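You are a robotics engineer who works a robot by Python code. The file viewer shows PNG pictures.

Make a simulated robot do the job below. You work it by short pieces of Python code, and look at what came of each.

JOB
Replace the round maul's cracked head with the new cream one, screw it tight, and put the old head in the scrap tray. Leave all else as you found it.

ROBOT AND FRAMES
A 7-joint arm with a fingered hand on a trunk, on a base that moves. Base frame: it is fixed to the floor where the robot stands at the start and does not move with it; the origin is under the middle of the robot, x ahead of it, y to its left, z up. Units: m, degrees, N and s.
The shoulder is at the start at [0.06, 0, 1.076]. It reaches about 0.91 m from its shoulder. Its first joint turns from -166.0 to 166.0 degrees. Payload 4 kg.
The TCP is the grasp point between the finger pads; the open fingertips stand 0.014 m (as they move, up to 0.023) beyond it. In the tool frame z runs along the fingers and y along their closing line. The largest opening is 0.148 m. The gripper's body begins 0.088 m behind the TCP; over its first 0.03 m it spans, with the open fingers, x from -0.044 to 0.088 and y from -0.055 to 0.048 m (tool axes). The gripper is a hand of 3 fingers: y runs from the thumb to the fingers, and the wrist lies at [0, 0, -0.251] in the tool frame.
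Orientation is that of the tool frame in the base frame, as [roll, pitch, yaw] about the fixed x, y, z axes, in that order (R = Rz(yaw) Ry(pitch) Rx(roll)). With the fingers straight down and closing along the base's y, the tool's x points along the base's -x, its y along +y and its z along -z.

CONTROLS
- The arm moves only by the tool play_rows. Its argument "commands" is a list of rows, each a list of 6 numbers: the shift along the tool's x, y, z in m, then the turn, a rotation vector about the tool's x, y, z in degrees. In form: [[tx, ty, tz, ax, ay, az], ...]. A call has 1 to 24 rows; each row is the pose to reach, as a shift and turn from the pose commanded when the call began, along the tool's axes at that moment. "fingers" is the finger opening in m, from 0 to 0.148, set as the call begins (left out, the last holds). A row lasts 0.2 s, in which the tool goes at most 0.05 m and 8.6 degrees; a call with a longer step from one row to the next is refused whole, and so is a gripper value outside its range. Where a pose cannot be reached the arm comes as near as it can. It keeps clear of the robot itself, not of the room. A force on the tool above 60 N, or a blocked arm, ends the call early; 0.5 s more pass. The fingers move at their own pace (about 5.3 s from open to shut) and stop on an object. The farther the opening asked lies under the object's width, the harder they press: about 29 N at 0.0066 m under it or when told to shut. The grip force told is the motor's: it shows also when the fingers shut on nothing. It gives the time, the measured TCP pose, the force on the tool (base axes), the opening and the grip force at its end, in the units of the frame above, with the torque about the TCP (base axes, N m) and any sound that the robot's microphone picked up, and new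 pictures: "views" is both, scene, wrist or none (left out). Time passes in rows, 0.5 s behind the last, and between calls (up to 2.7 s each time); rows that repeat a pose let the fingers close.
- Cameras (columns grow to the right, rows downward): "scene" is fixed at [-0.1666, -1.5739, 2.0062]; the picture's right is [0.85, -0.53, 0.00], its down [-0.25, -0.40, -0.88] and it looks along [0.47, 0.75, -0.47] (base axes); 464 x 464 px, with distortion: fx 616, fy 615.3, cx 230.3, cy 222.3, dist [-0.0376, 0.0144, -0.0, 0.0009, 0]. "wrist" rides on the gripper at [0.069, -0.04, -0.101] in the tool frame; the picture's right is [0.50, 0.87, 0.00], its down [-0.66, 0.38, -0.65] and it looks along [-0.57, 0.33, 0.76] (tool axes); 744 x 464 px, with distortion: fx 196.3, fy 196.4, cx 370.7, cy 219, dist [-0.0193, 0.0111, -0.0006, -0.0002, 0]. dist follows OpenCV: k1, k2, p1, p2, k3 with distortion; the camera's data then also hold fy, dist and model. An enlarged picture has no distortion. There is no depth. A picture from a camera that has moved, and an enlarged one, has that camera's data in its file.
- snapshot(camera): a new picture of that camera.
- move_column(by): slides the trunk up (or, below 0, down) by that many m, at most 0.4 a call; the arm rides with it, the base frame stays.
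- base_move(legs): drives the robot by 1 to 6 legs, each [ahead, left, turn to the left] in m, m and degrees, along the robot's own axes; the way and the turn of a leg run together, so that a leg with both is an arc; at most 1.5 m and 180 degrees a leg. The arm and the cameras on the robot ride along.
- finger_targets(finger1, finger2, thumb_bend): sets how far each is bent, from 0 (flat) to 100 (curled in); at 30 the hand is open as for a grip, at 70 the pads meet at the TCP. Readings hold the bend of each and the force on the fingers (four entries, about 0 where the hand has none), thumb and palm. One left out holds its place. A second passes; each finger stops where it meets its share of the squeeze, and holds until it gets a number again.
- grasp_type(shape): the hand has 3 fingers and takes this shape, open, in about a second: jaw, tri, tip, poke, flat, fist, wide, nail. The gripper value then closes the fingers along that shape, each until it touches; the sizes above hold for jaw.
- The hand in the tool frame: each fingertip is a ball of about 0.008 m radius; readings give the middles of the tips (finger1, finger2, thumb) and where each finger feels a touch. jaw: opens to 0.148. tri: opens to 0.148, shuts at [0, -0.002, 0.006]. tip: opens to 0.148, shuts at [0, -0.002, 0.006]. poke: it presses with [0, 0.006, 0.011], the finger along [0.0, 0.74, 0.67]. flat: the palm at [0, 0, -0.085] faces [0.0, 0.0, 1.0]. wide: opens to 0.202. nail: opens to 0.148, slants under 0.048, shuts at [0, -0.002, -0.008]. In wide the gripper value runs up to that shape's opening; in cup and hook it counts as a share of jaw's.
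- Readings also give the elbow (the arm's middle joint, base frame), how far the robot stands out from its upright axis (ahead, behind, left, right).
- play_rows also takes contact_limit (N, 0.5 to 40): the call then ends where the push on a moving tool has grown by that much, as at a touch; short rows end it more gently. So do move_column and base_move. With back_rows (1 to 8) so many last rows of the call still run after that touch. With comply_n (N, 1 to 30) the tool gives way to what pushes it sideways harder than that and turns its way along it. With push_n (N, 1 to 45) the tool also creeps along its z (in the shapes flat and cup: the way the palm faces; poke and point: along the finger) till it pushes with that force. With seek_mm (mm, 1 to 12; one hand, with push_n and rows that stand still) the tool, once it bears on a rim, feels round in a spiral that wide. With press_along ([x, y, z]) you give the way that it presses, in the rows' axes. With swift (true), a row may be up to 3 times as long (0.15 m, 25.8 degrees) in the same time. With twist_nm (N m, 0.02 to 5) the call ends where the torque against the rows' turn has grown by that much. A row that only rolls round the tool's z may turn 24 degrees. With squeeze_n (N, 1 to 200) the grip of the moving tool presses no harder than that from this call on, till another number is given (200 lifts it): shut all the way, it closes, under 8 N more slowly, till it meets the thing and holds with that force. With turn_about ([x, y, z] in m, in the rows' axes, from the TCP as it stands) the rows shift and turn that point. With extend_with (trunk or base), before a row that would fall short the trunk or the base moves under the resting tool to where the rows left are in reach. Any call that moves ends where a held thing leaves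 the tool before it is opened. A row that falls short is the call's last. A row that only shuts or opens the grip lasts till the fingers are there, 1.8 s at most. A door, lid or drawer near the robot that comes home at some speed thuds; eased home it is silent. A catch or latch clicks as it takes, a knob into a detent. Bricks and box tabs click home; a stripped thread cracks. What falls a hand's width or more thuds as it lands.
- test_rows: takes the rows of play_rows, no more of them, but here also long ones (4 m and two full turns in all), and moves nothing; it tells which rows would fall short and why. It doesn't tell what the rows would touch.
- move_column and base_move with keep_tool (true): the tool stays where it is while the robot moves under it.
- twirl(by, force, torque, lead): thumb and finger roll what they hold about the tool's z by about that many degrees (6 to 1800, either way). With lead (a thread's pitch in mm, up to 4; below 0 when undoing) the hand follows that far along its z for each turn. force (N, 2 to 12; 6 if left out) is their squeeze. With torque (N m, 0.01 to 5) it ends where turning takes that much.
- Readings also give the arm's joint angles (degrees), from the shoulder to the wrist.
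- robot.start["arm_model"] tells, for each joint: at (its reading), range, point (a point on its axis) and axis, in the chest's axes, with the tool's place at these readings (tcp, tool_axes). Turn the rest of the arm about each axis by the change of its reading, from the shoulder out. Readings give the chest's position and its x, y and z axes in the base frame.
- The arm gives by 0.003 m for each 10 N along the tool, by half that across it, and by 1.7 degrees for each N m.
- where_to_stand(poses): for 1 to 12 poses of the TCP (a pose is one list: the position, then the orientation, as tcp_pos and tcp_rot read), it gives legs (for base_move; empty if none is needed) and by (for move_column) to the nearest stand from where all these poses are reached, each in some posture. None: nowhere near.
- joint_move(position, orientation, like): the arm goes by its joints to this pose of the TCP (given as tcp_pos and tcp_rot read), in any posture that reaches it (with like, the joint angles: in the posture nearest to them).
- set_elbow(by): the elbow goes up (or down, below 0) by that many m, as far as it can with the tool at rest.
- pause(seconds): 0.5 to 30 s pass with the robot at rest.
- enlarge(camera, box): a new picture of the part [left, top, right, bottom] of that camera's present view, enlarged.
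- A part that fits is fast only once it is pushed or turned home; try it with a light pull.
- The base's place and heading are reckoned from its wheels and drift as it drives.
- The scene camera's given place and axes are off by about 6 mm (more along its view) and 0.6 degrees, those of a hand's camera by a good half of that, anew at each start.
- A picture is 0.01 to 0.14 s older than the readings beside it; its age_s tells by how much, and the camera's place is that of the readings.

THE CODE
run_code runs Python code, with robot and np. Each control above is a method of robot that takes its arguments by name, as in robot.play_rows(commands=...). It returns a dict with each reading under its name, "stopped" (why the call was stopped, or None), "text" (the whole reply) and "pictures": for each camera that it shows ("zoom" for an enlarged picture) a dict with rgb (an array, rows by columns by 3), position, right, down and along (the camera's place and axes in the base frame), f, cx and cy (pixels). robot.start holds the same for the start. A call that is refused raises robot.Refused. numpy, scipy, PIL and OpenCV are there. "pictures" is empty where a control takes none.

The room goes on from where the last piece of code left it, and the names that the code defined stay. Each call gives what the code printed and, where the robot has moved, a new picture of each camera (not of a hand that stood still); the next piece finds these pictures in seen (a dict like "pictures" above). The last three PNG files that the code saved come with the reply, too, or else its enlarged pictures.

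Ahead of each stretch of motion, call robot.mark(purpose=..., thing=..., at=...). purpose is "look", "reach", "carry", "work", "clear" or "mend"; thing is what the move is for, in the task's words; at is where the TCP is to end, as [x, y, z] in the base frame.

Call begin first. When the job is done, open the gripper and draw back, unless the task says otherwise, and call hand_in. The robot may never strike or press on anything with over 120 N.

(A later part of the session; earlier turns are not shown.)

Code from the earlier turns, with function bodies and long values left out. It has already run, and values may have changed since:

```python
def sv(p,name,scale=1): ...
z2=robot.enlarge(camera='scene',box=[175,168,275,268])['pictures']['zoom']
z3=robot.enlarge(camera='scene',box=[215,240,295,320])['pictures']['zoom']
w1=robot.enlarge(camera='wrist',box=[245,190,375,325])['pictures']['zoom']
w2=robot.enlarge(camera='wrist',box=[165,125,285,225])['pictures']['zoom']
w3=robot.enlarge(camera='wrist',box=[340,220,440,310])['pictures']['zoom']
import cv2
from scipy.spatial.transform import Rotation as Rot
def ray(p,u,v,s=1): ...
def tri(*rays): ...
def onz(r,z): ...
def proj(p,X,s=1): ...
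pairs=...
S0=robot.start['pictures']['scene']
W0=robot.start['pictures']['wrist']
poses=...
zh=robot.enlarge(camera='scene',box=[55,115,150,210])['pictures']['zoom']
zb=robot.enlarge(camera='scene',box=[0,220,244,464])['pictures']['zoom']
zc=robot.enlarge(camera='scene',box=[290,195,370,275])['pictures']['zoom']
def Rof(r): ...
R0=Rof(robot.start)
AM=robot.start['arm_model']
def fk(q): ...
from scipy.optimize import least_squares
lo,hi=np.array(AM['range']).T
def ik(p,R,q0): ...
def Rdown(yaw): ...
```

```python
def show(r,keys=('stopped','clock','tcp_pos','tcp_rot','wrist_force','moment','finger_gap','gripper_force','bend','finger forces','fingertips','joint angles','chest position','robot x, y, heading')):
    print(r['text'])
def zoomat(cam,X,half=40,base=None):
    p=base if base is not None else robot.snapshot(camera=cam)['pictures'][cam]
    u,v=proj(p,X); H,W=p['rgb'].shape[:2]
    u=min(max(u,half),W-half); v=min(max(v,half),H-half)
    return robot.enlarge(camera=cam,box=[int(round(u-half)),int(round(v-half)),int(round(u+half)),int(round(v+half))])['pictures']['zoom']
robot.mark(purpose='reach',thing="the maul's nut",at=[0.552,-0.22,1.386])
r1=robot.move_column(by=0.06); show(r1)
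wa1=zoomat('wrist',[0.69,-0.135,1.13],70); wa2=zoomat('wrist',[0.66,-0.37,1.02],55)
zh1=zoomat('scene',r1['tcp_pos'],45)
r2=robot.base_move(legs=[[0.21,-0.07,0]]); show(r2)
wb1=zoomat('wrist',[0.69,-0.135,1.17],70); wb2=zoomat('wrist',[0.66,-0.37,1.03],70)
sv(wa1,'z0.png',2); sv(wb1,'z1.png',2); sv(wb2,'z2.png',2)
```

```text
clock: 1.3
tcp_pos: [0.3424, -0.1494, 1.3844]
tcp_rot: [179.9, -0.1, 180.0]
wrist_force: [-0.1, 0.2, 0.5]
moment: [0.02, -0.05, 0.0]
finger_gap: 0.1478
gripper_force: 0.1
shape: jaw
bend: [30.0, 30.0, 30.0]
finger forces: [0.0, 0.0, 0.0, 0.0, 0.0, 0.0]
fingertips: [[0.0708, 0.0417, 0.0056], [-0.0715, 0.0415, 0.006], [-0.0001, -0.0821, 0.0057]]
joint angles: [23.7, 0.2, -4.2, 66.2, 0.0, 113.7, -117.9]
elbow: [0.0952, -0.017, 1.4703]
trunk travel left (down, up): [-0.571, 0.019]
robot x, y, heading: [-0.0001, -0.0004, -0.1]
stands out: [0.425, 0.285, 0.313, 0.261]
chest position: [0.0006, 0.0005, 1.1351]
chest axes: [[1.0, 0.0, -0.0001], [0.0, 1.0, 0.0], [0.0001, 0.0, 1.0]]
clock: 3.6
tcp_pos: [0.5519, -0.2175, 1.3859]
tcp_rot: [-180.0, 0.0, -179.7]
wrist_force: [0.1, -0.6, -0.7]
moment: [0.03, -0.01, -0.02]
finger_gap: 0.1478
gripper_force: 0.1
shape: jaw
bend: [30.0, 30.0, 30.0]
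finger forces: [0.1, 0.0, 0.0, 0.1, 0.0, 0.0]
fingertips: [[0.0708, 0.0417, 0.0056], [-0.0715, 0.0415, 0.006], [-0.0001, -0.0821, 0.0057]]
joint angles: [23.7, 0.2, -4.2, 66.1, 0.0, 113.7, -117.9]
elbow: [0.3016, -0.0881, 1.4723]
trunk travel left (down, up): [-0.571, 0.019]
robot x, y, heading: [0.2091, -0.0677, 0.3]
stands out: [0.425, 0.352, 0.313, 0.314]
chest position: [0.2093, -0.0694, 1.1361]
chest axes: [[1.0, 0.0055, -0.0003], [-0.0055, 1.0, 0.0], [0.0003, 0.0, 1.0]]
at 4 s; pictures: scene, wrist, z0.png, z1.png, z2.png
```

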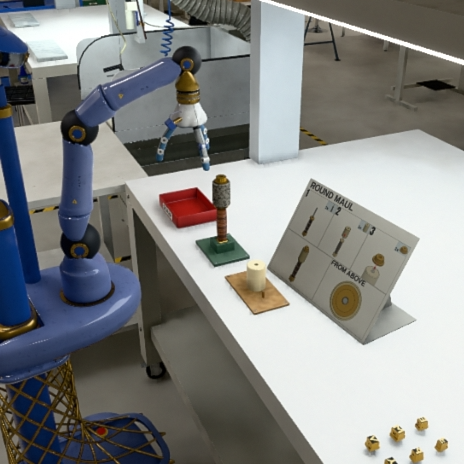

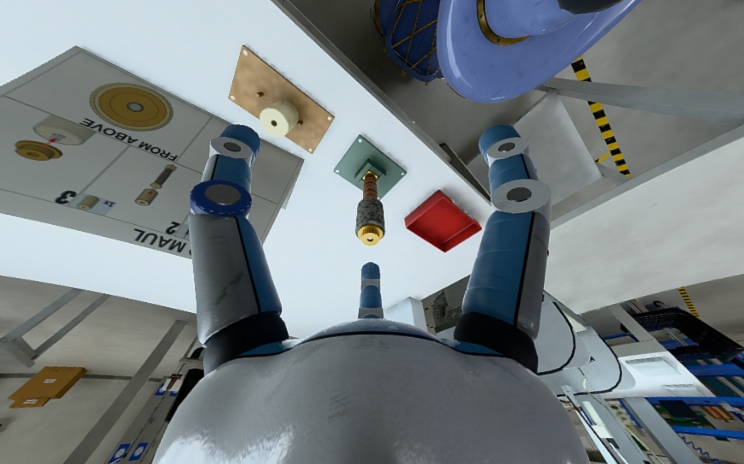

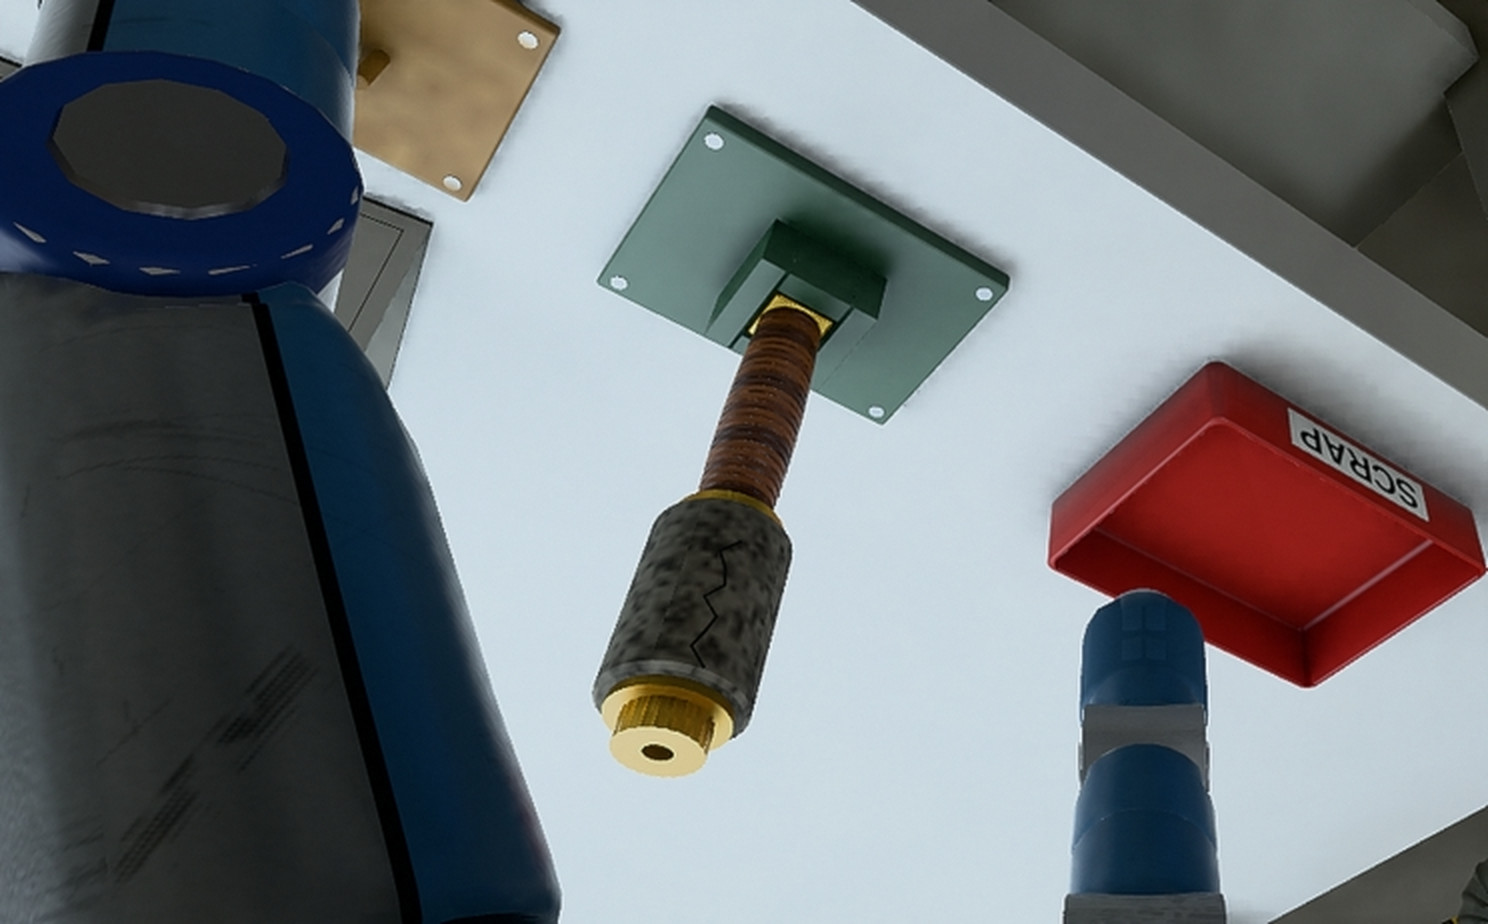

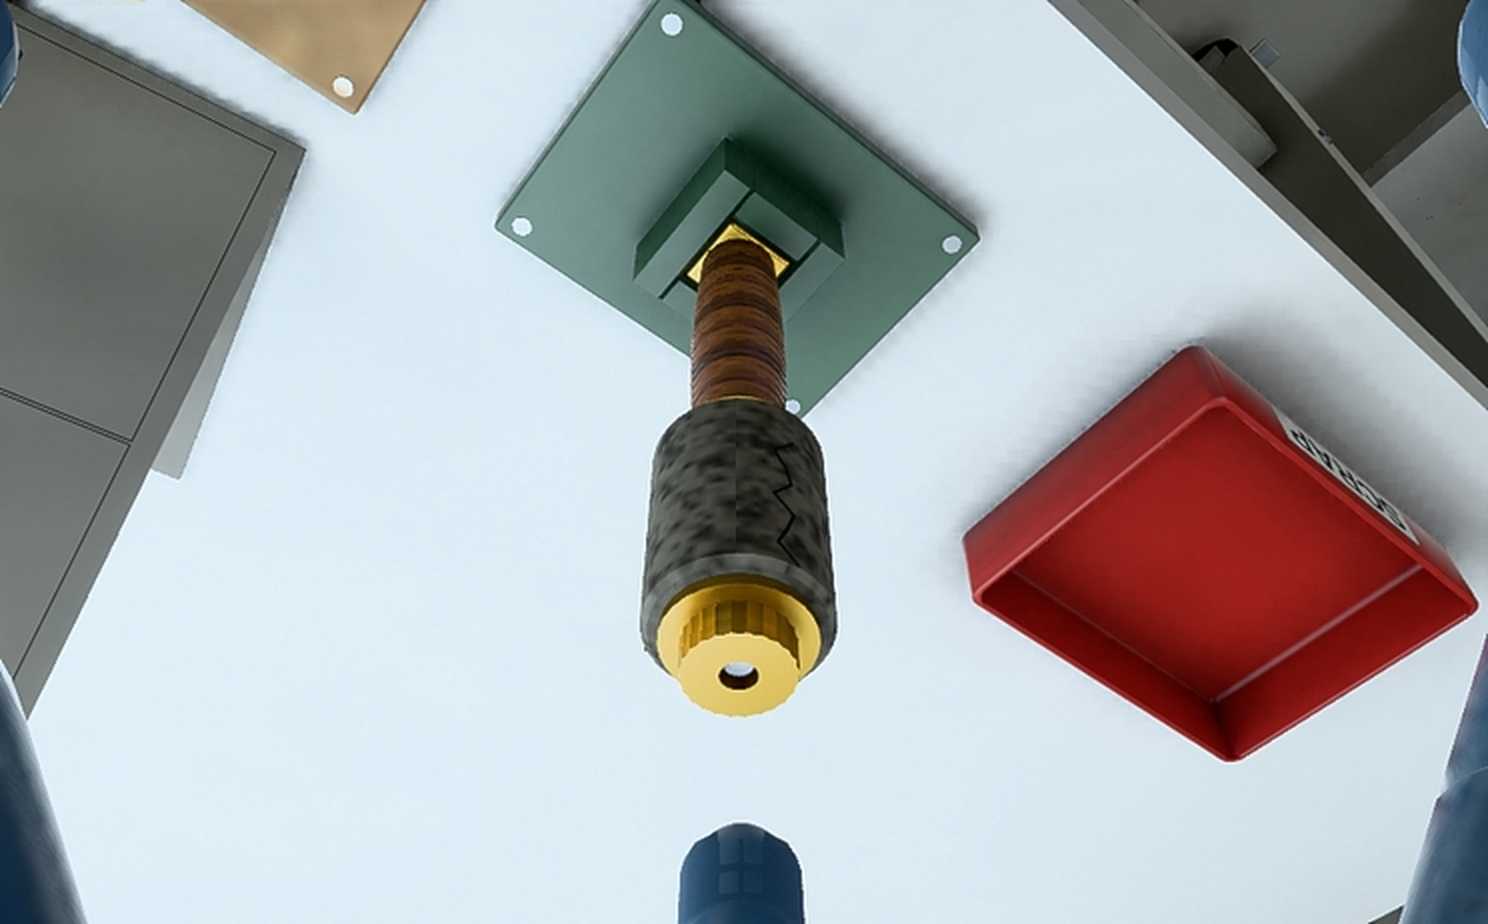

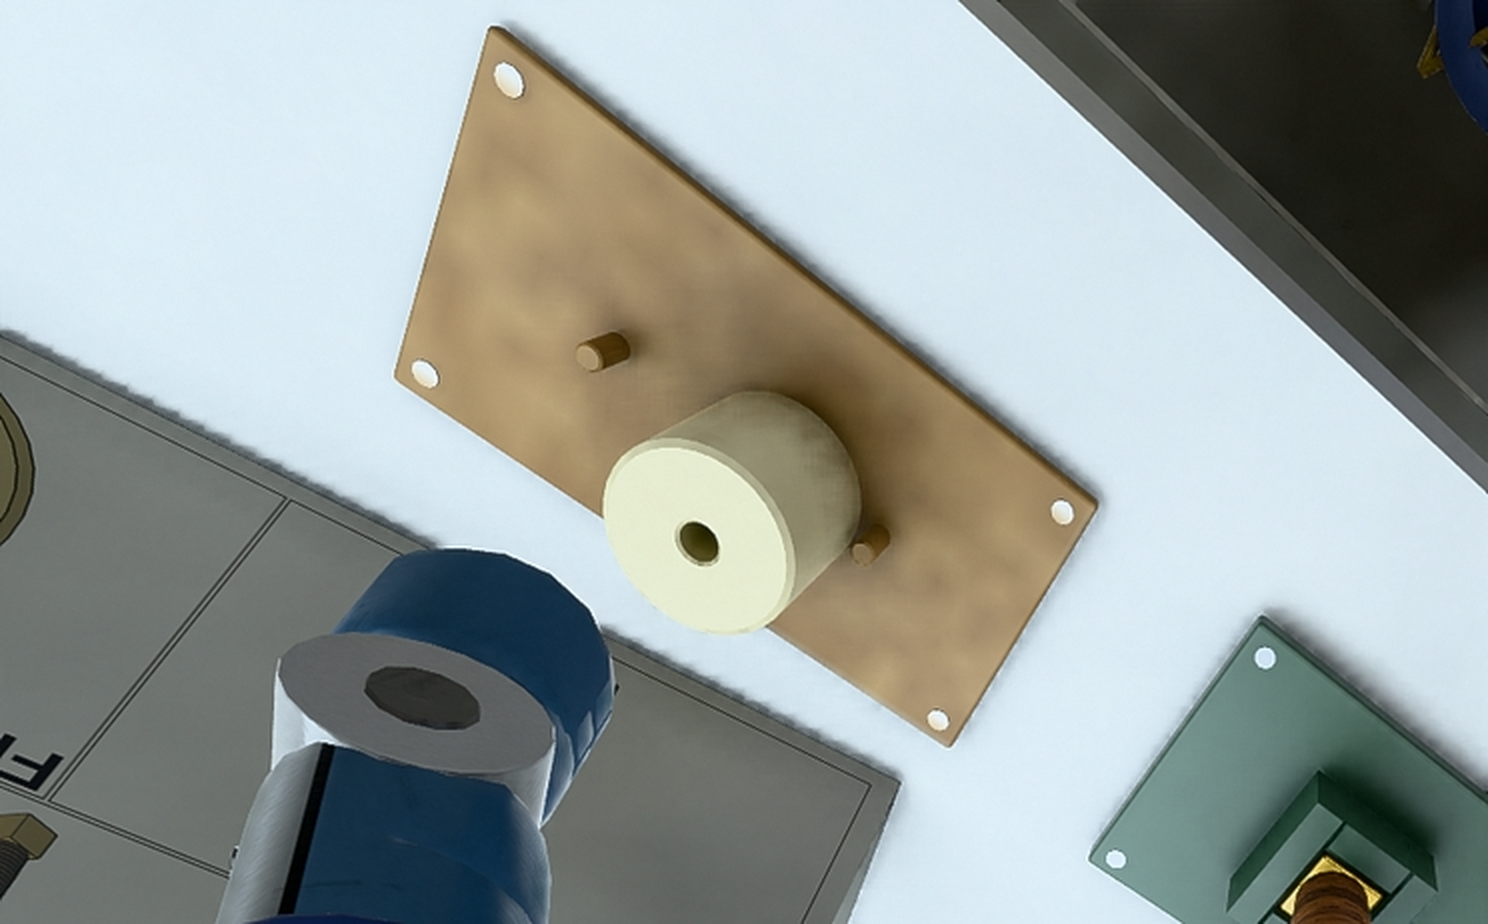

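```python
zh2=zoomat('scene',r2['tcp_pos'],45); sv(zh2,'z0.png',2); sv(zh1,'z1.png',2)
# observations: (view id, picture, name, u, v) in 2x pixels
OBS=[]; VIEWS={}
def addview(vid,r,epoch=1): VIEWS[vid]=dict(p=np.array(r['tcp_pos']),R=Rof(r),epoch=epoch)
def add(vid,pic,s=2,**pts):
    for k,(u,v) in pts.items(): OBS.append((vid,pic,k,(u+.5)/s-.5,(v+.5)/s-.5))
addview('v0',robot.start,0);addview('v1',r1,0);addview('v2',r2)
for k,(a,b) in pairs.items():
    if k.startswith('tray'): continue
    add('S',a[0],**{k:a[1:]}); add('v0',b[0],**{k:b[1:]})
add('v0',w2,b_fl=(1040,802))
add('S',z3,new_top=(480,282))
add('v1',wa1,nut_top=(657,751.5),g_nl=(984,294),g_nr=(713.5,141.5),g_fr=(618,283),g_fl=(876,412),b_nl=(528,40),b_fl=(452,183))
add('v2',wb1,nut_top=(738.5,675.5),g_nl=(952,244),g_nr=(671.5,24),g_fr=(521.5,226.5),g_fl=(792,406.5))
add('v2',wb2,b_nl=(1062,511.5),b_fl=(938,719),b_nr=(509,79.5),b_fr=(425,373),peg=(587,357),peg2=(861,552),new_top=(697,542.5))
CAM0=np.array([0.069,-0.04,-0.101])
def camR(p): 
    M=np.array([p['right'],p['down'],p['along']],float).T
    U,_,Vt=np.linalg.svd(M); return U@Vt
PTS={}
def bundle(verbose=True):
    global CAL
    names=sorted({o[2] for o in OBS}); vids=list(VIEWS)
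    for n in names:
        if n not in PTS: PTS[n]=tri(*[ray(o[1],o[3],o[4]) for o in OBS if o[2]==n])[0]
    x0=np.r_[np.zeros(15+6*len(vids)),np.concatenate([PTS[n] for n in names])]
    Rs=[camR(o[1]) for o in OBS]
    def unpack(x): return dict(w=x[:6],s=x[6:12],o=x[12:15],v={v:x[15+6*i:21+6*i] for i,v in enumerate(vids)}),{n:x[15+6*len(vids)+3*i:][:3] for i,n in enumerate(names)}
    def f(x):
        C,P=unpack(x); res=[]; cache={}
        for o,Rc in zip(OBS,Rs):
            if o[0] not in cache: cache[o[0]]=campose(o[1],o[0],C,Rc)
            c,R=cache[o[0]]; d=R.T@(P[o[2]]-c); p=o[1]
            res+=[(p['f']*d[0]/d[2]+p['cx']-o[3])/0.5,(p['f']*d[1]/d[2]+p['cy']-o[4])/0.5]
        res+=list(C['w'][:3]/0.003)+list(C['w'][3:]/np.radians(0.3))+list(C['s'][:3]/0.007)+list(C['s'][3:]/np.radians(0.5))+list(C['o']/[0.003,0.003,np.radians(0.3)])
        for v in vids: res+=list(C['v'][v][:3]/0.0006)+list(C['v'][v][3:]/np.radians(0.07))
        for grp in (['g_nl','g_nr','g_fr','g_fl'],['b_nl','b_nr','b_fr','b_fl']):
            zs=np.array([P[n][2] for n in grp]); res+=list((zs-zs.mean())/0.0001)
        res.append((P['peg'][2]-P['peg2'][2])/0.0002)
        return np.array(res)
    s=least_squares(f,x0,x_scale=0.001); CAL,P=unpack(s.x); PTS.update(P)
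    sd=np.sqrt(np.diag(np.linalg.inv(s.jac.T@s.jac))); Cs,Ps=unpack(sd)
    if verbose:
        print('rms px',np.sqrt(np.mean(s.fun[:2*len(OBS)]**2))*0.5,'max',np.abs(s.fun[:2*len(OBS)]).max()*.5)
        for k in 'wso': print(k,CAL[k],Cs[k])
        for n in names: print(n,P[n],Ps[n])
    return s
def campose(p,vid,C=None,Rc=None):
    C=C or CAL; Rc=camR(p) if Rc is None else Rc; c=np.array(p['position'],float)
    d=C['s'] if vid=='S' else C['w']
    c=c+Rc@d[:3]; R=Rc@Rot.from_rotvec(d[3:]).as_matrix()
    if vid in C['v']:
        e=C['v'][vid]; c=c+e[:3]; R=Rot.from_rotvec(e[3:]).as_matrix()@R
        if VIEWS[vid]['epoch']==0:
            Q=Rot.from_rotvec([0,0,C['o'][2]]).as_matrix(); c=Q@c+[C['o'][0],C['o'][1],0]; R=Q@R
    return c,R
def fix(p,vid):
    c,R=campose(p,vid); q=dict(p); q.update(position=c,right=R[:,0],down=R[:,1],along=R[:,2]); return q
PTS['peg2']=np.array([0.667,-0.32,1.036])
s=bundle()
for t in r2['fingertips']:
    X=np.array(r2['tcp_pos'])+Rof(r2)@np.array(t); print(proj(fix(zh2,'S'),X,2))
```

```text
rms px 0.18359702482031404 max 0.726614190945952
w [ 0.0004  0.0013 -0.001   0.0067  0.0003  0.0009] [0.0029 0.0028 0.0029 0.0029 0.0029 0.003 ]
s [ 0.001   0.0092  0.0019 -0.005  -0.0007  0.005 ] [0.0053 0.004  0.0065 0.0019 0.0032 0.0028]
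o [-0.002  -0.0001  0.0007] [0.0014 0.0016 0.002 ]
b_fl [ 0.7196 -0.2932  1.0027] [0.0037 0.0034 0.0038]
b_fr [ 0.6939 -0.4739  1.0027] [0.0035 0.0033 0.0038]
b_nl [ 0.6283 -0.2801  1.0027] [0.0034 0.0033 0.0038]
b_nr [ 0.6025 -0.461   1.0027] [0.0034 0.0032 0.0038]
g_fl [ 0.7566 -0.0708  1.0068] [0.004  0.0039 0.0039]
g_fr [ 0.7367 -0.2113  1.0069] [0.0037 0.0036 0.0039]
g_nl [ 0.6549 -0.0559  1.0069] [0.0037 0.0038 0.0039]
g_nr [ 0.6352 -0.197   1.0068] [0.0035 0.0034 0.0039]
new_top [ 0.6681 -0.3666  1.0772] [0.0034 0.0032 0.0036]
nut_top [ 0.6956 -0.1333  1.2531] [0.0035 0.0035 0.0033]
peg [ 0.6549 -0.4219  1.0236] [0.0034 0.0032 0.0038]
peg2 [ 0.6676 -0.3327  1.0236] [0.0035 0.0033 0.0038]
[144.4609 421.5041]
[618.9485 315.3526]
[621.1834 520.3199]
at 4 s; pictures: z0.png, z1.png
```

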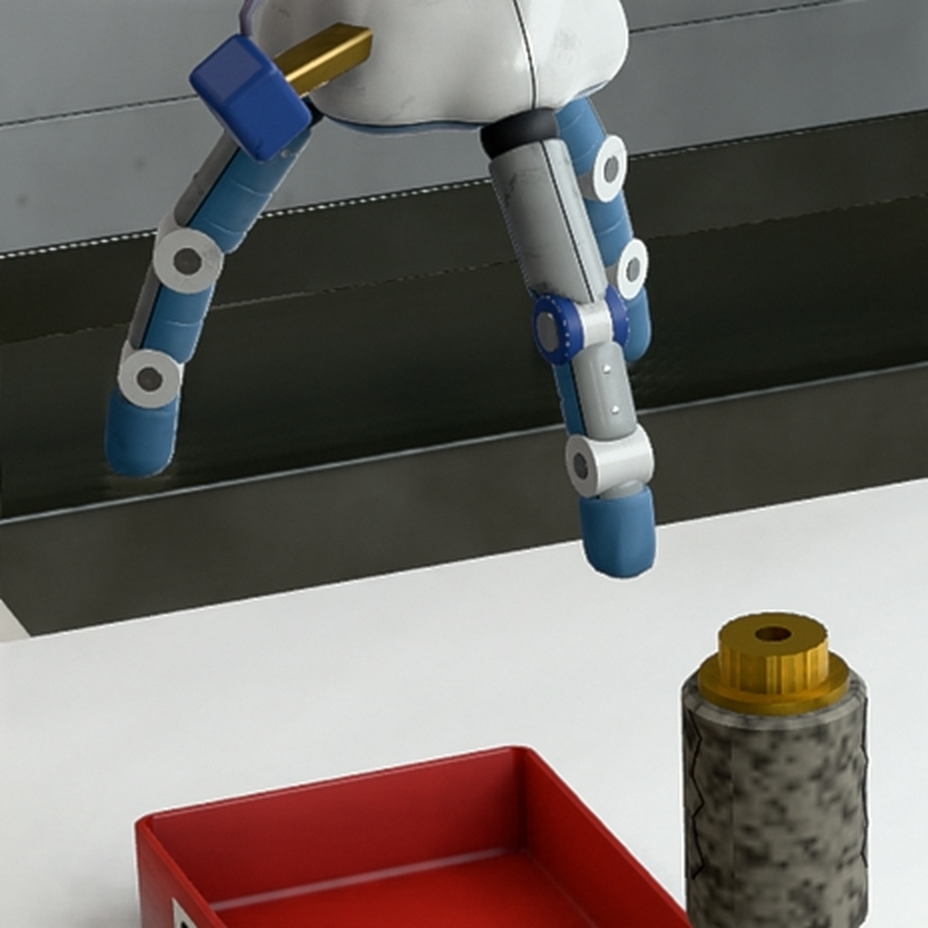

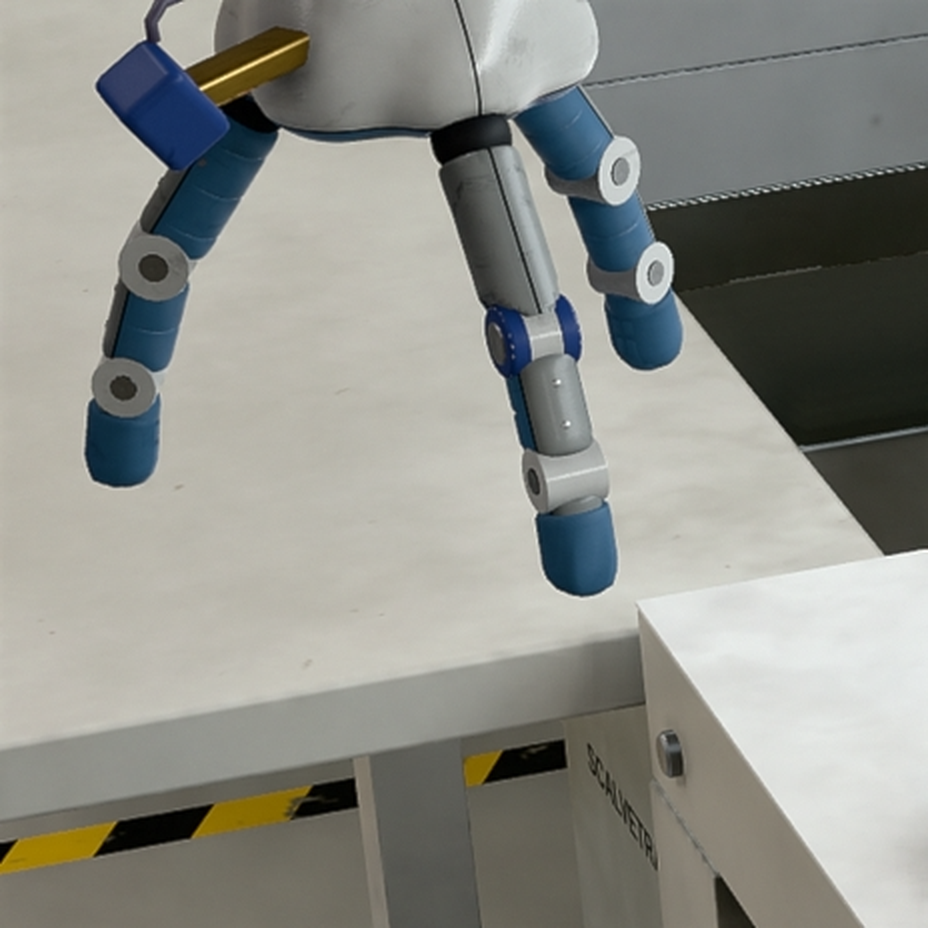

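```python
from scipy.interpolate import CubicSpline
CMD=dict(p=np.array([0.5519,-0.2175,1.3857]),R=Rdown(-179.7))
LOG=[]
def rows_for(ps,Rs):
    return [list(map(float,np.r_[CMD['R'].T@(p-CMD['p']),np.degrees(Rot.from_matrix(CMD['R'].T@R).as_rotvec())])) for p,R in zip(ps,Rs)]
def ease(n):
    t=np.arange(1,n+1)/n; return 0.35*t+0.65*(0.5-0.5*np.cos(np.pi*t))
def plan(way,yaw=None,n=None,step=0.04,corner=0.04,R=None):
    pts=[CMD['p']]+[np.array(w,float) for w in way]; dense=[pts[0]]
    for i in range(1,len(pts)-1):
        a,b,c=pts[i-1:i+2]; la,lc=np.linalg.norm(a-b),np.linalg.norm(c-b)
        A=b+(a-b)/la*min(corner,la/2); C=b+(c-b)/lc*min(corner,lc/2)
        dense+=[(1-t)**2*A+2*t*(1-t)*b+t*t*C for t in np.linspace(0,1,12)]
    dense=np.array(dense+[pts[-1]]); L=np.r_[0,np.cumsum(np.linalg.norm(np.diff(dense,axis=0),axis=1)+1e-9)]
    R1=R if R is not None else (CMD['R'] if yaw is None else Rdown(yaw)); rv=Rot.from_matrix(CMD['R'].T@R1).as_rotvec()
    if n is None: n=int(max(2,np.ceil(1.38*L[-1]/step),np.ceil(1.38*np.degrees(np.linalg.norm(rv))/8.4)))
    e=ease(n)
    ps=[np.array([np.interp(s*L[-1],L,dense[:,k]) for k in range(3)]) for s in e]
    return ps,[CMD['R']@Rot.from_rotvec(rv*s).as_matrix() for s in e]
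def go(way,yaw=None,n=None,step=0.04,corner=0.04,hold=0,R=None,quiet=False,**kw):
    ps,Rs=plan(way,yaw,n,step,corner,R); ps+=[ps[-1]]*hold; Rs+=[Rs[-1]]*hold
    r=robot.play_rows(commands=rows_for(ps,Rs),**kw)
    if r['stopped'] or 'push_n' in kw or 'comply_n' in kw: CMD['p']=np.array(r['tcp_pos']); CMD['R']=Rs[-1] if not r['stopped'] else Rdown(r['tcp_rot'][2])
    else: CMD['p']=ps[-1]; CMD['R']=Rs[-1]
    LOG.append(r)
    if not quiet: print(r['text']); print('cmd',CMD['p'])
    return r
robot.mark(purpose='reach',thing="the maul's nut",at=[0.695,-0.133,1.31])
r=robot.grasp_type(shape='tip')
r3=go([[0.67,-0.148,1.345],[0.695,-0.133,1.31]],yaw=90,fingers=0.055,hold=1)
wc1=zoomat('wrist',[0.695,-0.133,1.25],45); wc2=zoomat('wrist',[0.695,-0.133,1.01],60); wc3=zoomat('wrist',PTS['new_top'],60); zh3=zoomat('scene',[0.695,-0.133,1.29],40)
sv(wc1,'z0.png',2); sv(wc2,'z1.png',2); sv(zh3,'z2.png',2)
```

```text
clock: 8.1
tcp_pos: [0.6946, -0.1327, 1.3091]
tcp_rot: [-179.9, -0.1, 90.0]
wrist_force: [0.1, -1.0, -0.5]
moment: [0.0, 0.01, 0.0]
finger_gap: 0.056
gripper_force: 0.1
shape: tip
bend: [55.0, 55.0, 55.0]
finger forces: [0.0, 0.1, 0.1, 0.0, 0.0, 0.1]
fingertips: [[0.0307, 0.0176, 0.0064], [-0.0312, 0.0176, 0.0057], [-0.0003, -0.0354, 0.0067]]
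joint angles: [6.9, 15.3, -2.8, 61.7, 0.8, 103.3, -9.1]
elbow: [0.392, -0.0863, 1.4505]
joints allow a turn about the tool's z of: [190.0, -170.0]
trunk travel left (down, up): [-0.571, 0.019]
robot x, y, heading: [0.2087, -0.0675, 0.3]
stands out: [0.534, 0.352, 0.314, 0.314]
chest position: [0.2082, -0.0691, 1.1341]
chest axes: [[1.0, 0.0055, -0.0001], [-0.0055, 1.0, -0.0001], [0.0001, 0.0001, 1.0]]
cmd [ 0.695 -0.133  1.31 ]
at 8 s; pictures: scene, wrist, z0.png, z1.png, z2.png
```

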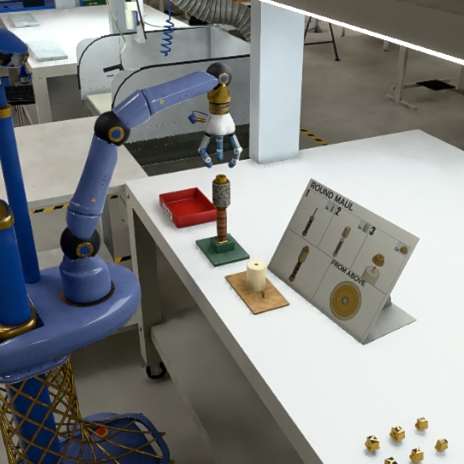

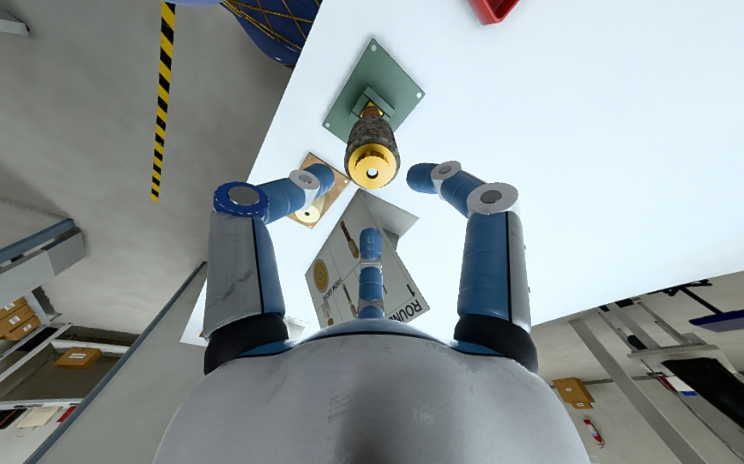

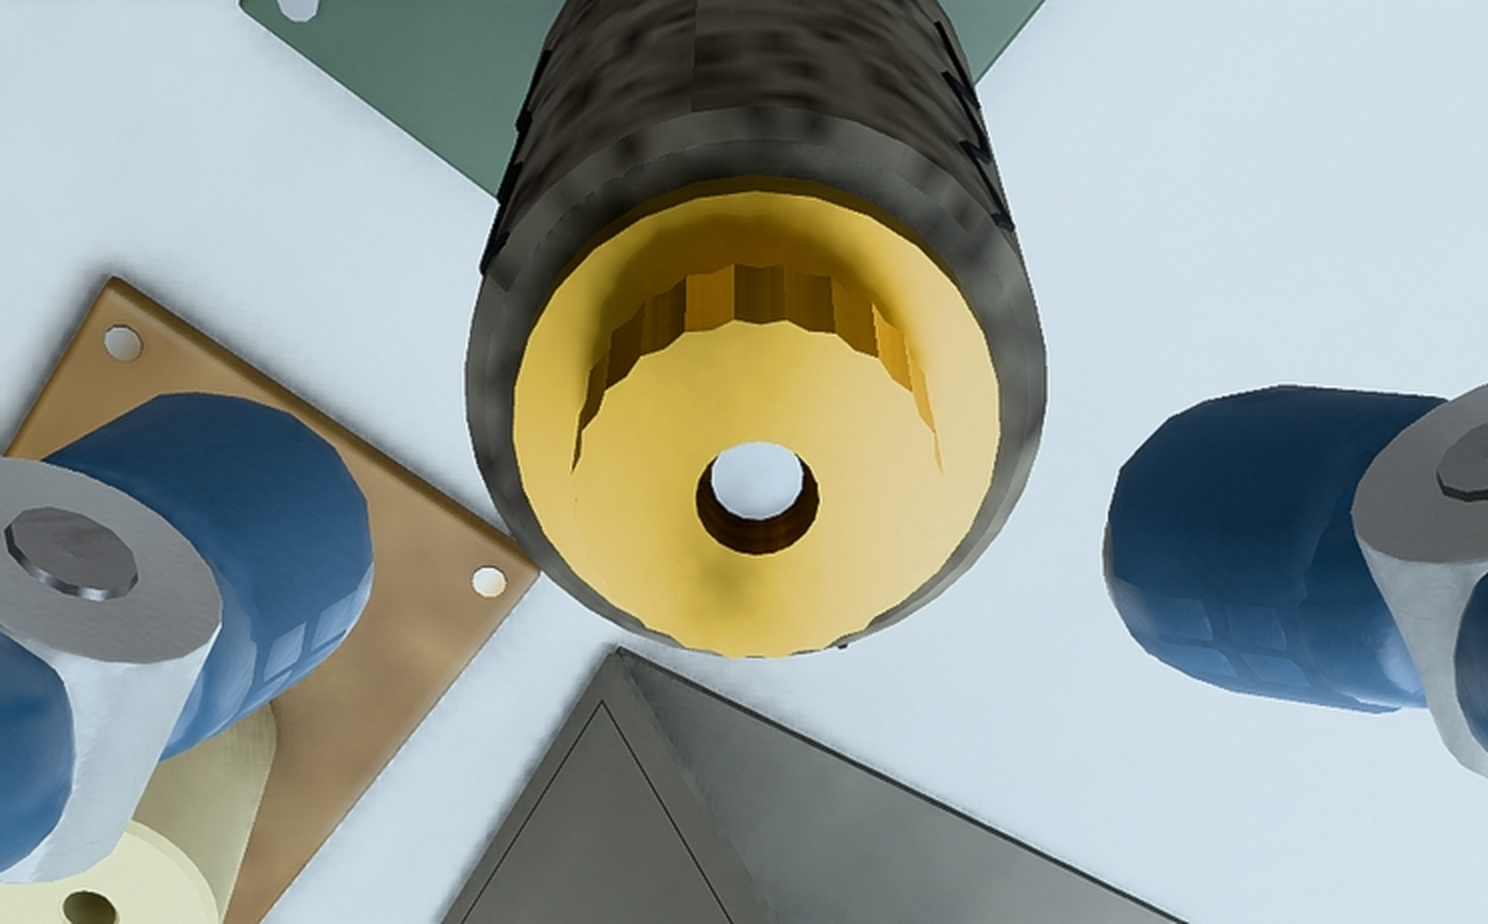

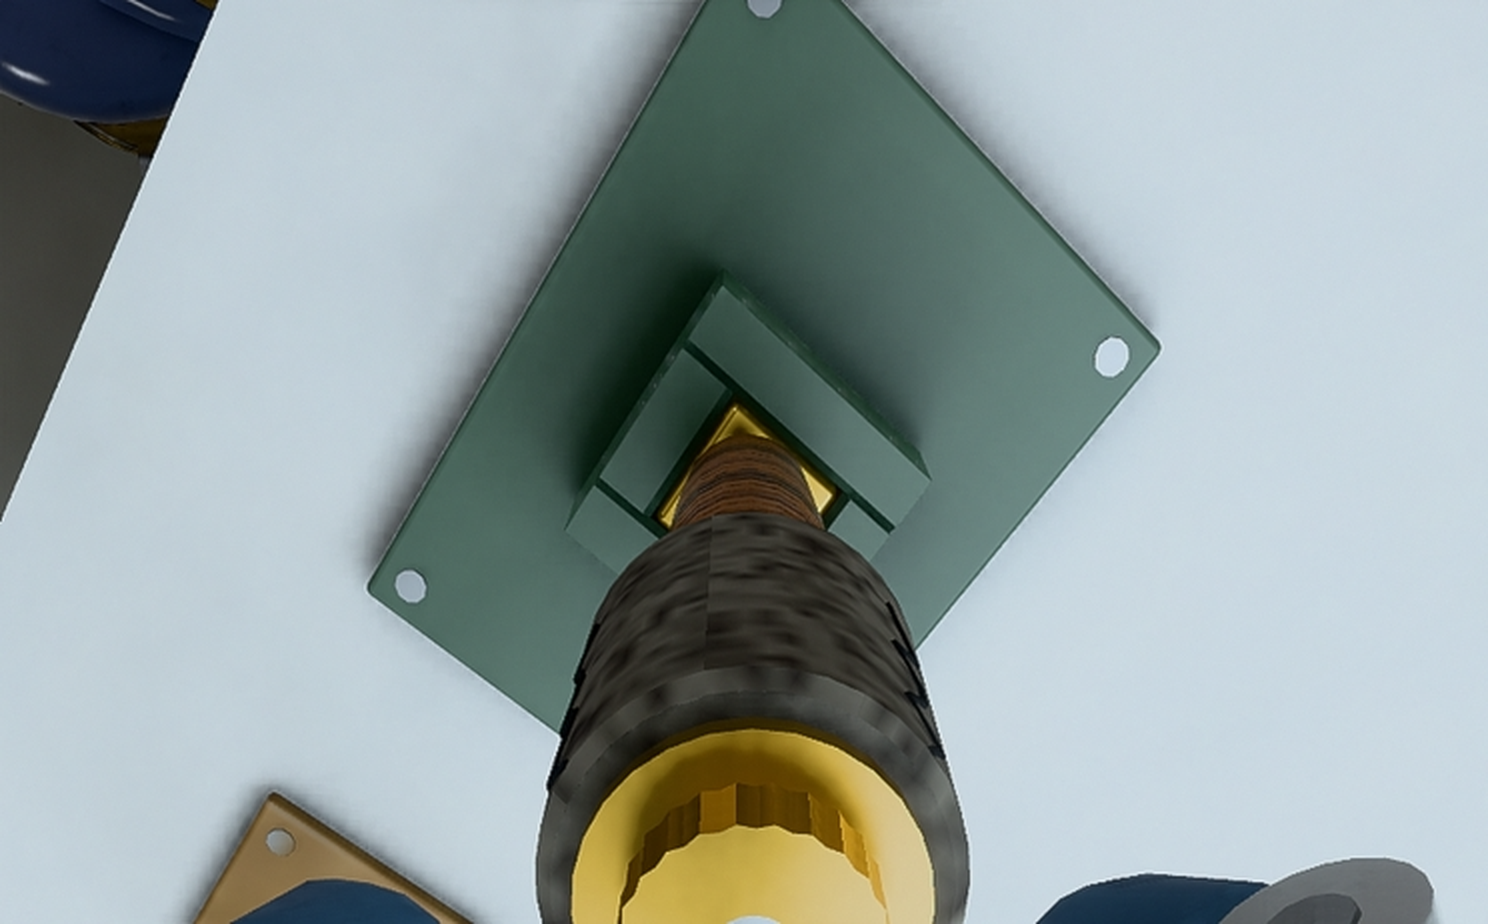

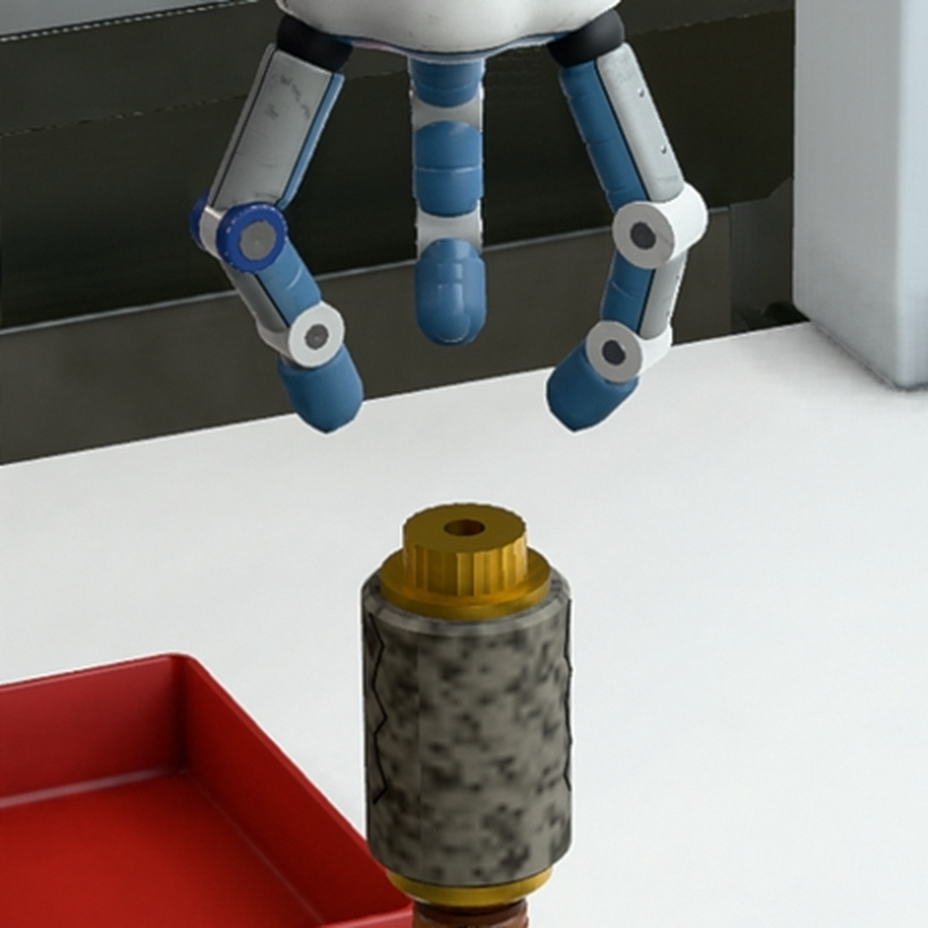

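```python
addview('v3',r3)
add('v3',wc1,nut_top=(757.5,498.5),b_nl=(123,343.5),b_fl=(488.5,581))
add('v3',wc2,g_nr=(410.5,586),g_fl=(1112,356))
add('S',zh3,nut_top=(464,527))
TIPS=[]
def addtips(cam,vid,r,pic,uvs,sig=1.5):
    for t,uv in zip(r['fingertips'],uvs):
        if uv is not None: TIPS.append((cam,vid,pic,np.array(t),(uv[0]+.5)/2-.5,(uv[1]+.5)/2-.5,sig))
addtips('S','v0',robot.start,zh,[(221,711),(708,594),(647,817)],2)
addtips('S','v1',r1,zh1,[(121,456),(646,340),(579,564)],2)
addtips('S','v2',r2,zh2,[(140,446),None,(619,546)],2)
addtips('S','v3',r3,zh3,[(450,312),(579,398),(330,399)])
addtips('v3','v3',r3,wc1,[(1245,545),None,(232,540)],6)
def bundle(verbose=True):
    global CAL
    names=sorted({o[2] for o in OBS}); vids=list(VIEWS)
    for n in names:
        if n not in PTS: PTS[n]=tri(*[ray(o[1],o[3],o[4]) for o in OBS if o[2]==n])[0]
    x0=np.r_[CAL['w'],CAL['s'],CAL['o'],np.zeros(6*len(vids)),np.concatenate([PTS[n] for n in names])]
    Rs=[camR(o[1]) for o in OBS]; Rt=[camR(t[2]) for t in TIPS]
    def unpack(x): return dict(w=x[:6],s=x[6:12],o=x[12:15],v={v:x[15+6*i:21+6*i] for i,v in enumerate(vids)}),{n:x[15+6*len(vids)+3*i:][:3] for i,n in enumerate(names)}
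    def f(x):
        C,P=unpack(x); res=[]; cache={}
        for o,Rc in zip(OBS,Rs):
            if o[0] not in cache: cache[o[0]]=campose(o[1],o[0],C,Rc)
            c,R=cache[o[0]]; d=R.T@(P[o[2]]-c); p=o[1]
            res+=[(p['f']*d[0]/d[2]+p['cx']-o[3])/0.35,(p['f']*d[1]/d[2]+p['cy']-o[4])/0.35]
        for (cam,vid,p,t,u,v,sg),Rc in zip(TIPS,Rt):
            if cam not in cache: cache[cam]=campose(p,cam,C,Rc)
            c,R=cache[cam]; X=VIEWS[vid]['p']+VIEWS[vid]['R']@t+C['v'][vid][:3]
            if VIEWS[vid]['epoch']==0: X=Rot.from_rotvec([0,0,C['o'][2]]).apply(X)+[C['o'][0],C['o'][1],0]
            d=R.T@(X-c); res+=[(p['f']*d[0]/d[2]+p['cx']-u)/sg,(p['f']*d[1]/d[2]+p['cy']-v)/sg]
        res+=list(C['w'][:3]/0.003)+list(C['w'][3:]/np.radians(0.3))+list(C['s'][:3]/0.007)+list(C['s'][3:]/np.radians(0.5))+list(C['o']/[0.003,0.003,np.radians(0.3)])
        for v in vids: res+=list(C['v'][v][:3]/0.0005)+list(C['v'][v][3:]/np.radians(0.07))
        for grp in (['g_nl','g_nr','g_fr','g_fl'],['b_nl','b_nr','b_fr','b_fl']):
            zs=np.array([P[n][2] for n in grp]); res+=list((zs-zs.mean())/0.0001)
        res.append((P['peg'][2]-P['peg2'][2])/0.0002)
        return np.array(res)
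    s=least_squares(f,x0,x_scale=0.001); CAL,P=unpack(s.x); PTS.update(P)
    sd=np.sqrt(np.diag(np.linalg.inv(s.jac.T@s.jac))); Cs,Ps=unpack(sd)
    if verbose:
        print('rms px',np.sqrt(np.mean(s.fun[:2*len(OBS)]**2))*0.35,'max',np.abs(s.fun[:2*len(OBS)]).max()*.35)
        print('tips',s.fun[2*len(OBS):][:2*len(TIPS)].round(1))
        for k in 'wso': print(k,CAL[k],Cs[k])
        for v in vids: print(v,CAL['v'][v])
        for n in names: print(n,P[n],Ps[n])
        print('green centre',np.mean([P[n] for n in ['g_nl','g_nr','g_fr','g_fl']],0),'board centre',np.mean([P[n] for n in ['b_nl','b_nr','b_fr','b_fl']],0))
    return s
s=bundle()
# vertical profile of the maul from the scene zoom
def height_on_axis(p,xy,v,rad=0,s=2):
    # z at which the point of the circle (radius rad, nearest to the camera) shows at row v
    d=np.array(p['position'][:2])-xy; d/=np.linalg.norm(d)
    from scipy.optimize import brentq
    return brentq(lambda z:proj(p,np.r_[xy+d*rad,z],s)[1]-v,0.9,1.38)
p=fix(zh3,'S'); xy=PTS['nut_top'][:2]; dep=(PTS['nut_top']-p['position'])@p['along']; mm=dep/p['f']/2
print('knurl',(526-403)*mm,'flange',(550-381)*mm,'head',(571-361)*mm)
print('knurl bottom',height_on_axis(p,xy,596,0.016),'flange top',height_on_axis(p,xy,605,0.022),'flange bottom',height_on_axis(p,xy,619,0.022),'head bottom',height_on_axis(p,xy,887,0.025))
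p=fix(wc1,'v3'); print('hole dia',np.linalg.norm(onz(ray(p,696,498,2),PTS['nut_top'][2])-onz(ray(p,819,498,2),PTS['nut_top'][2])))
print('rod top',height_on_axis(p,xy,476,0))
```

```text
rms px 0.2000332997845128 max 1.0481251296467349
tips [-0.3 -1.1 -0.4 -0.4 -0.2 -0.8 -0.1 -0.3 -0.5  0.4 -0.3 -0.5 -0.  -0.8 -0.  -0.9 -0.3  1.9 -0.8 -1.2  0.7  1.  -1.6 -0.9  2.   0. ]
w [-0.0004  0.0046 -0.0042  0.0041  0.0006  0.0032] [0.0005 0.0004 0.0007 0.0009 0.0018 0.002 ]
s [-0.0002  0.0021  0.0084 -0.0055  0.0004  0.0065] [0.0039 0.0019 0.0044 0.0011 0.0022 0.0015]
o [-0.0013 -0.0015  0.003 ] [0.001  0.0012 0.0014]
v0 [ 0.     -0.0001  0.0002 -0.0005 -0.0013  0.0006]
v1 [-0.0001  0.     -0.0002  0.0003  0.0013 -0.0001]
v2 [ 0.0003 -0.0001  0.0002  0.0001 -0.0007  0.0007]
v3 [-0.0003  0.0001 -0.0002  0.0009 -0.0001 -0.0013]
b_fl [ 0.7203 -0.2923  1.0098] [0.0007 0.0007 0.001 ]
b_fr [ 0.6945 -0.472   1.0098] [0.0009 0.0009 0.001 ]
b_nl [ 0.6294 -0.2793  1.0098] [0.0006 0.0006 0.001 ]
b_nr [ 0.6035 -0.459   1.0097] [0.0009 0.0009 0.001 ]
g_fl [ 0.7577 -0.0705  1.0137] [0.0007 0.0007 0.001 ]
g_fr [ 0.7375 -0.2108  1.0139] [0.0007 0.0006 0.001 ]
g_nl [ 0.6563 -0.0559  1.0138] [0.0007 0.0007 0.001 ]
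g_nr [ 0.6363 -0.1965  1.0138] [0.0006 0.0006 0.001 ]
new_top [ 0.6688 -0.3655  1.0841] [0.0007 0.0007 0.0009]
nut_top [ 0.6965 -0.1337  1.2591] [0.0005 0.0005 0.0005]
peg [ 0.6556 -0.4203  1.0305] [0.0008 0.0008 0.001 ]
peg2 [ 0.6685 -0.3316  1.0305] [0.0007 0.0007 0.001 ]
green centre [ 0.697  -0.1334  1.0138] board centre [ 0.6619 -0.3757  1.0098]
knurl 0.031494222154859336 flange 0.04327254913960348 head 0.05377062319122326
knurl bottom 1.2471539404895027 flange top 1.247374751711312 flange bottom 1.2434681429844405 head bottom 1.1686335568588067
hole dia 0.010579797255721909
rod top 1.2549870505752083
at 8 s; pictures: none, as the robot has not moved
```

```python
AX=np.array([0.6967,-0.1336])
robot.mark(purpose='reach',thing="the maul's nut",at=[0.6967,-0.1336,1.2622])
r4=go([[AX[0]+0.0002,AX[1]-0.0002,1.2626]],n=5,fingers=0.040,hold=1)
wd1=zoomat('wrist',[0.695,-0.133,1.25],45); wd2=zoomat('wrist',[0.695,-0.133,1.01],70); zh4=zoomat('scene',[0.695,-0.133,1.26],39)
sv(wd1,'z0.png',2); sv(wd2,'z1.png',2); sv(zh4,'z2.png',2)
```

```text
clock: 9.4
tcp_pos: [0.6965, -0.1322, 1.2615]
tcp_rot: [-179.8, -0.1, 90.0]
wrist_force: [0.0, -0.3, -1.0]
moment: [0.01, 0.03, 0.0]
finger_gap: 0.0405
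gripper_force: 0.0
shape: tip
bend: [60.0, 60.0, 59.0]
finger forces: [0.0, 0.0, 0.1, 0.1, 0.0, 0.0]
fingertips: [[0.023, 0.0135, 0.0047], [-0.0243, 0.0143, 0.0058], [0.0001, -0.0272, 0.0059]]
joint angles: [6.8, 13.3, -2.7, 73.0, 0.7, 93.9, -9.2]
elbow: [0.3813, -0.0841, 1.4521]
joints allow a turn about the tool's z of: [190.0, -170.0]
trunk travel left (down, up): [-0.571, 0.019]
robot x, y, heading: [0.2087, -0.0675, 0.3]
stands out: [0.536, 0.352, 0.314, 0.314]
chest position: [0.2082, -0.0691, 1.1341]
chest axes: [[1.0, 0.0055, 0.0], [-0.0055, 1.0, -0.0001], [0.0, 0.0001, 1.0]]
cmd [ 0.6969 -0.1338  1.2626]
at 9 s; pictures: scene, wrist, z0.png, z1.png, z2.png
```

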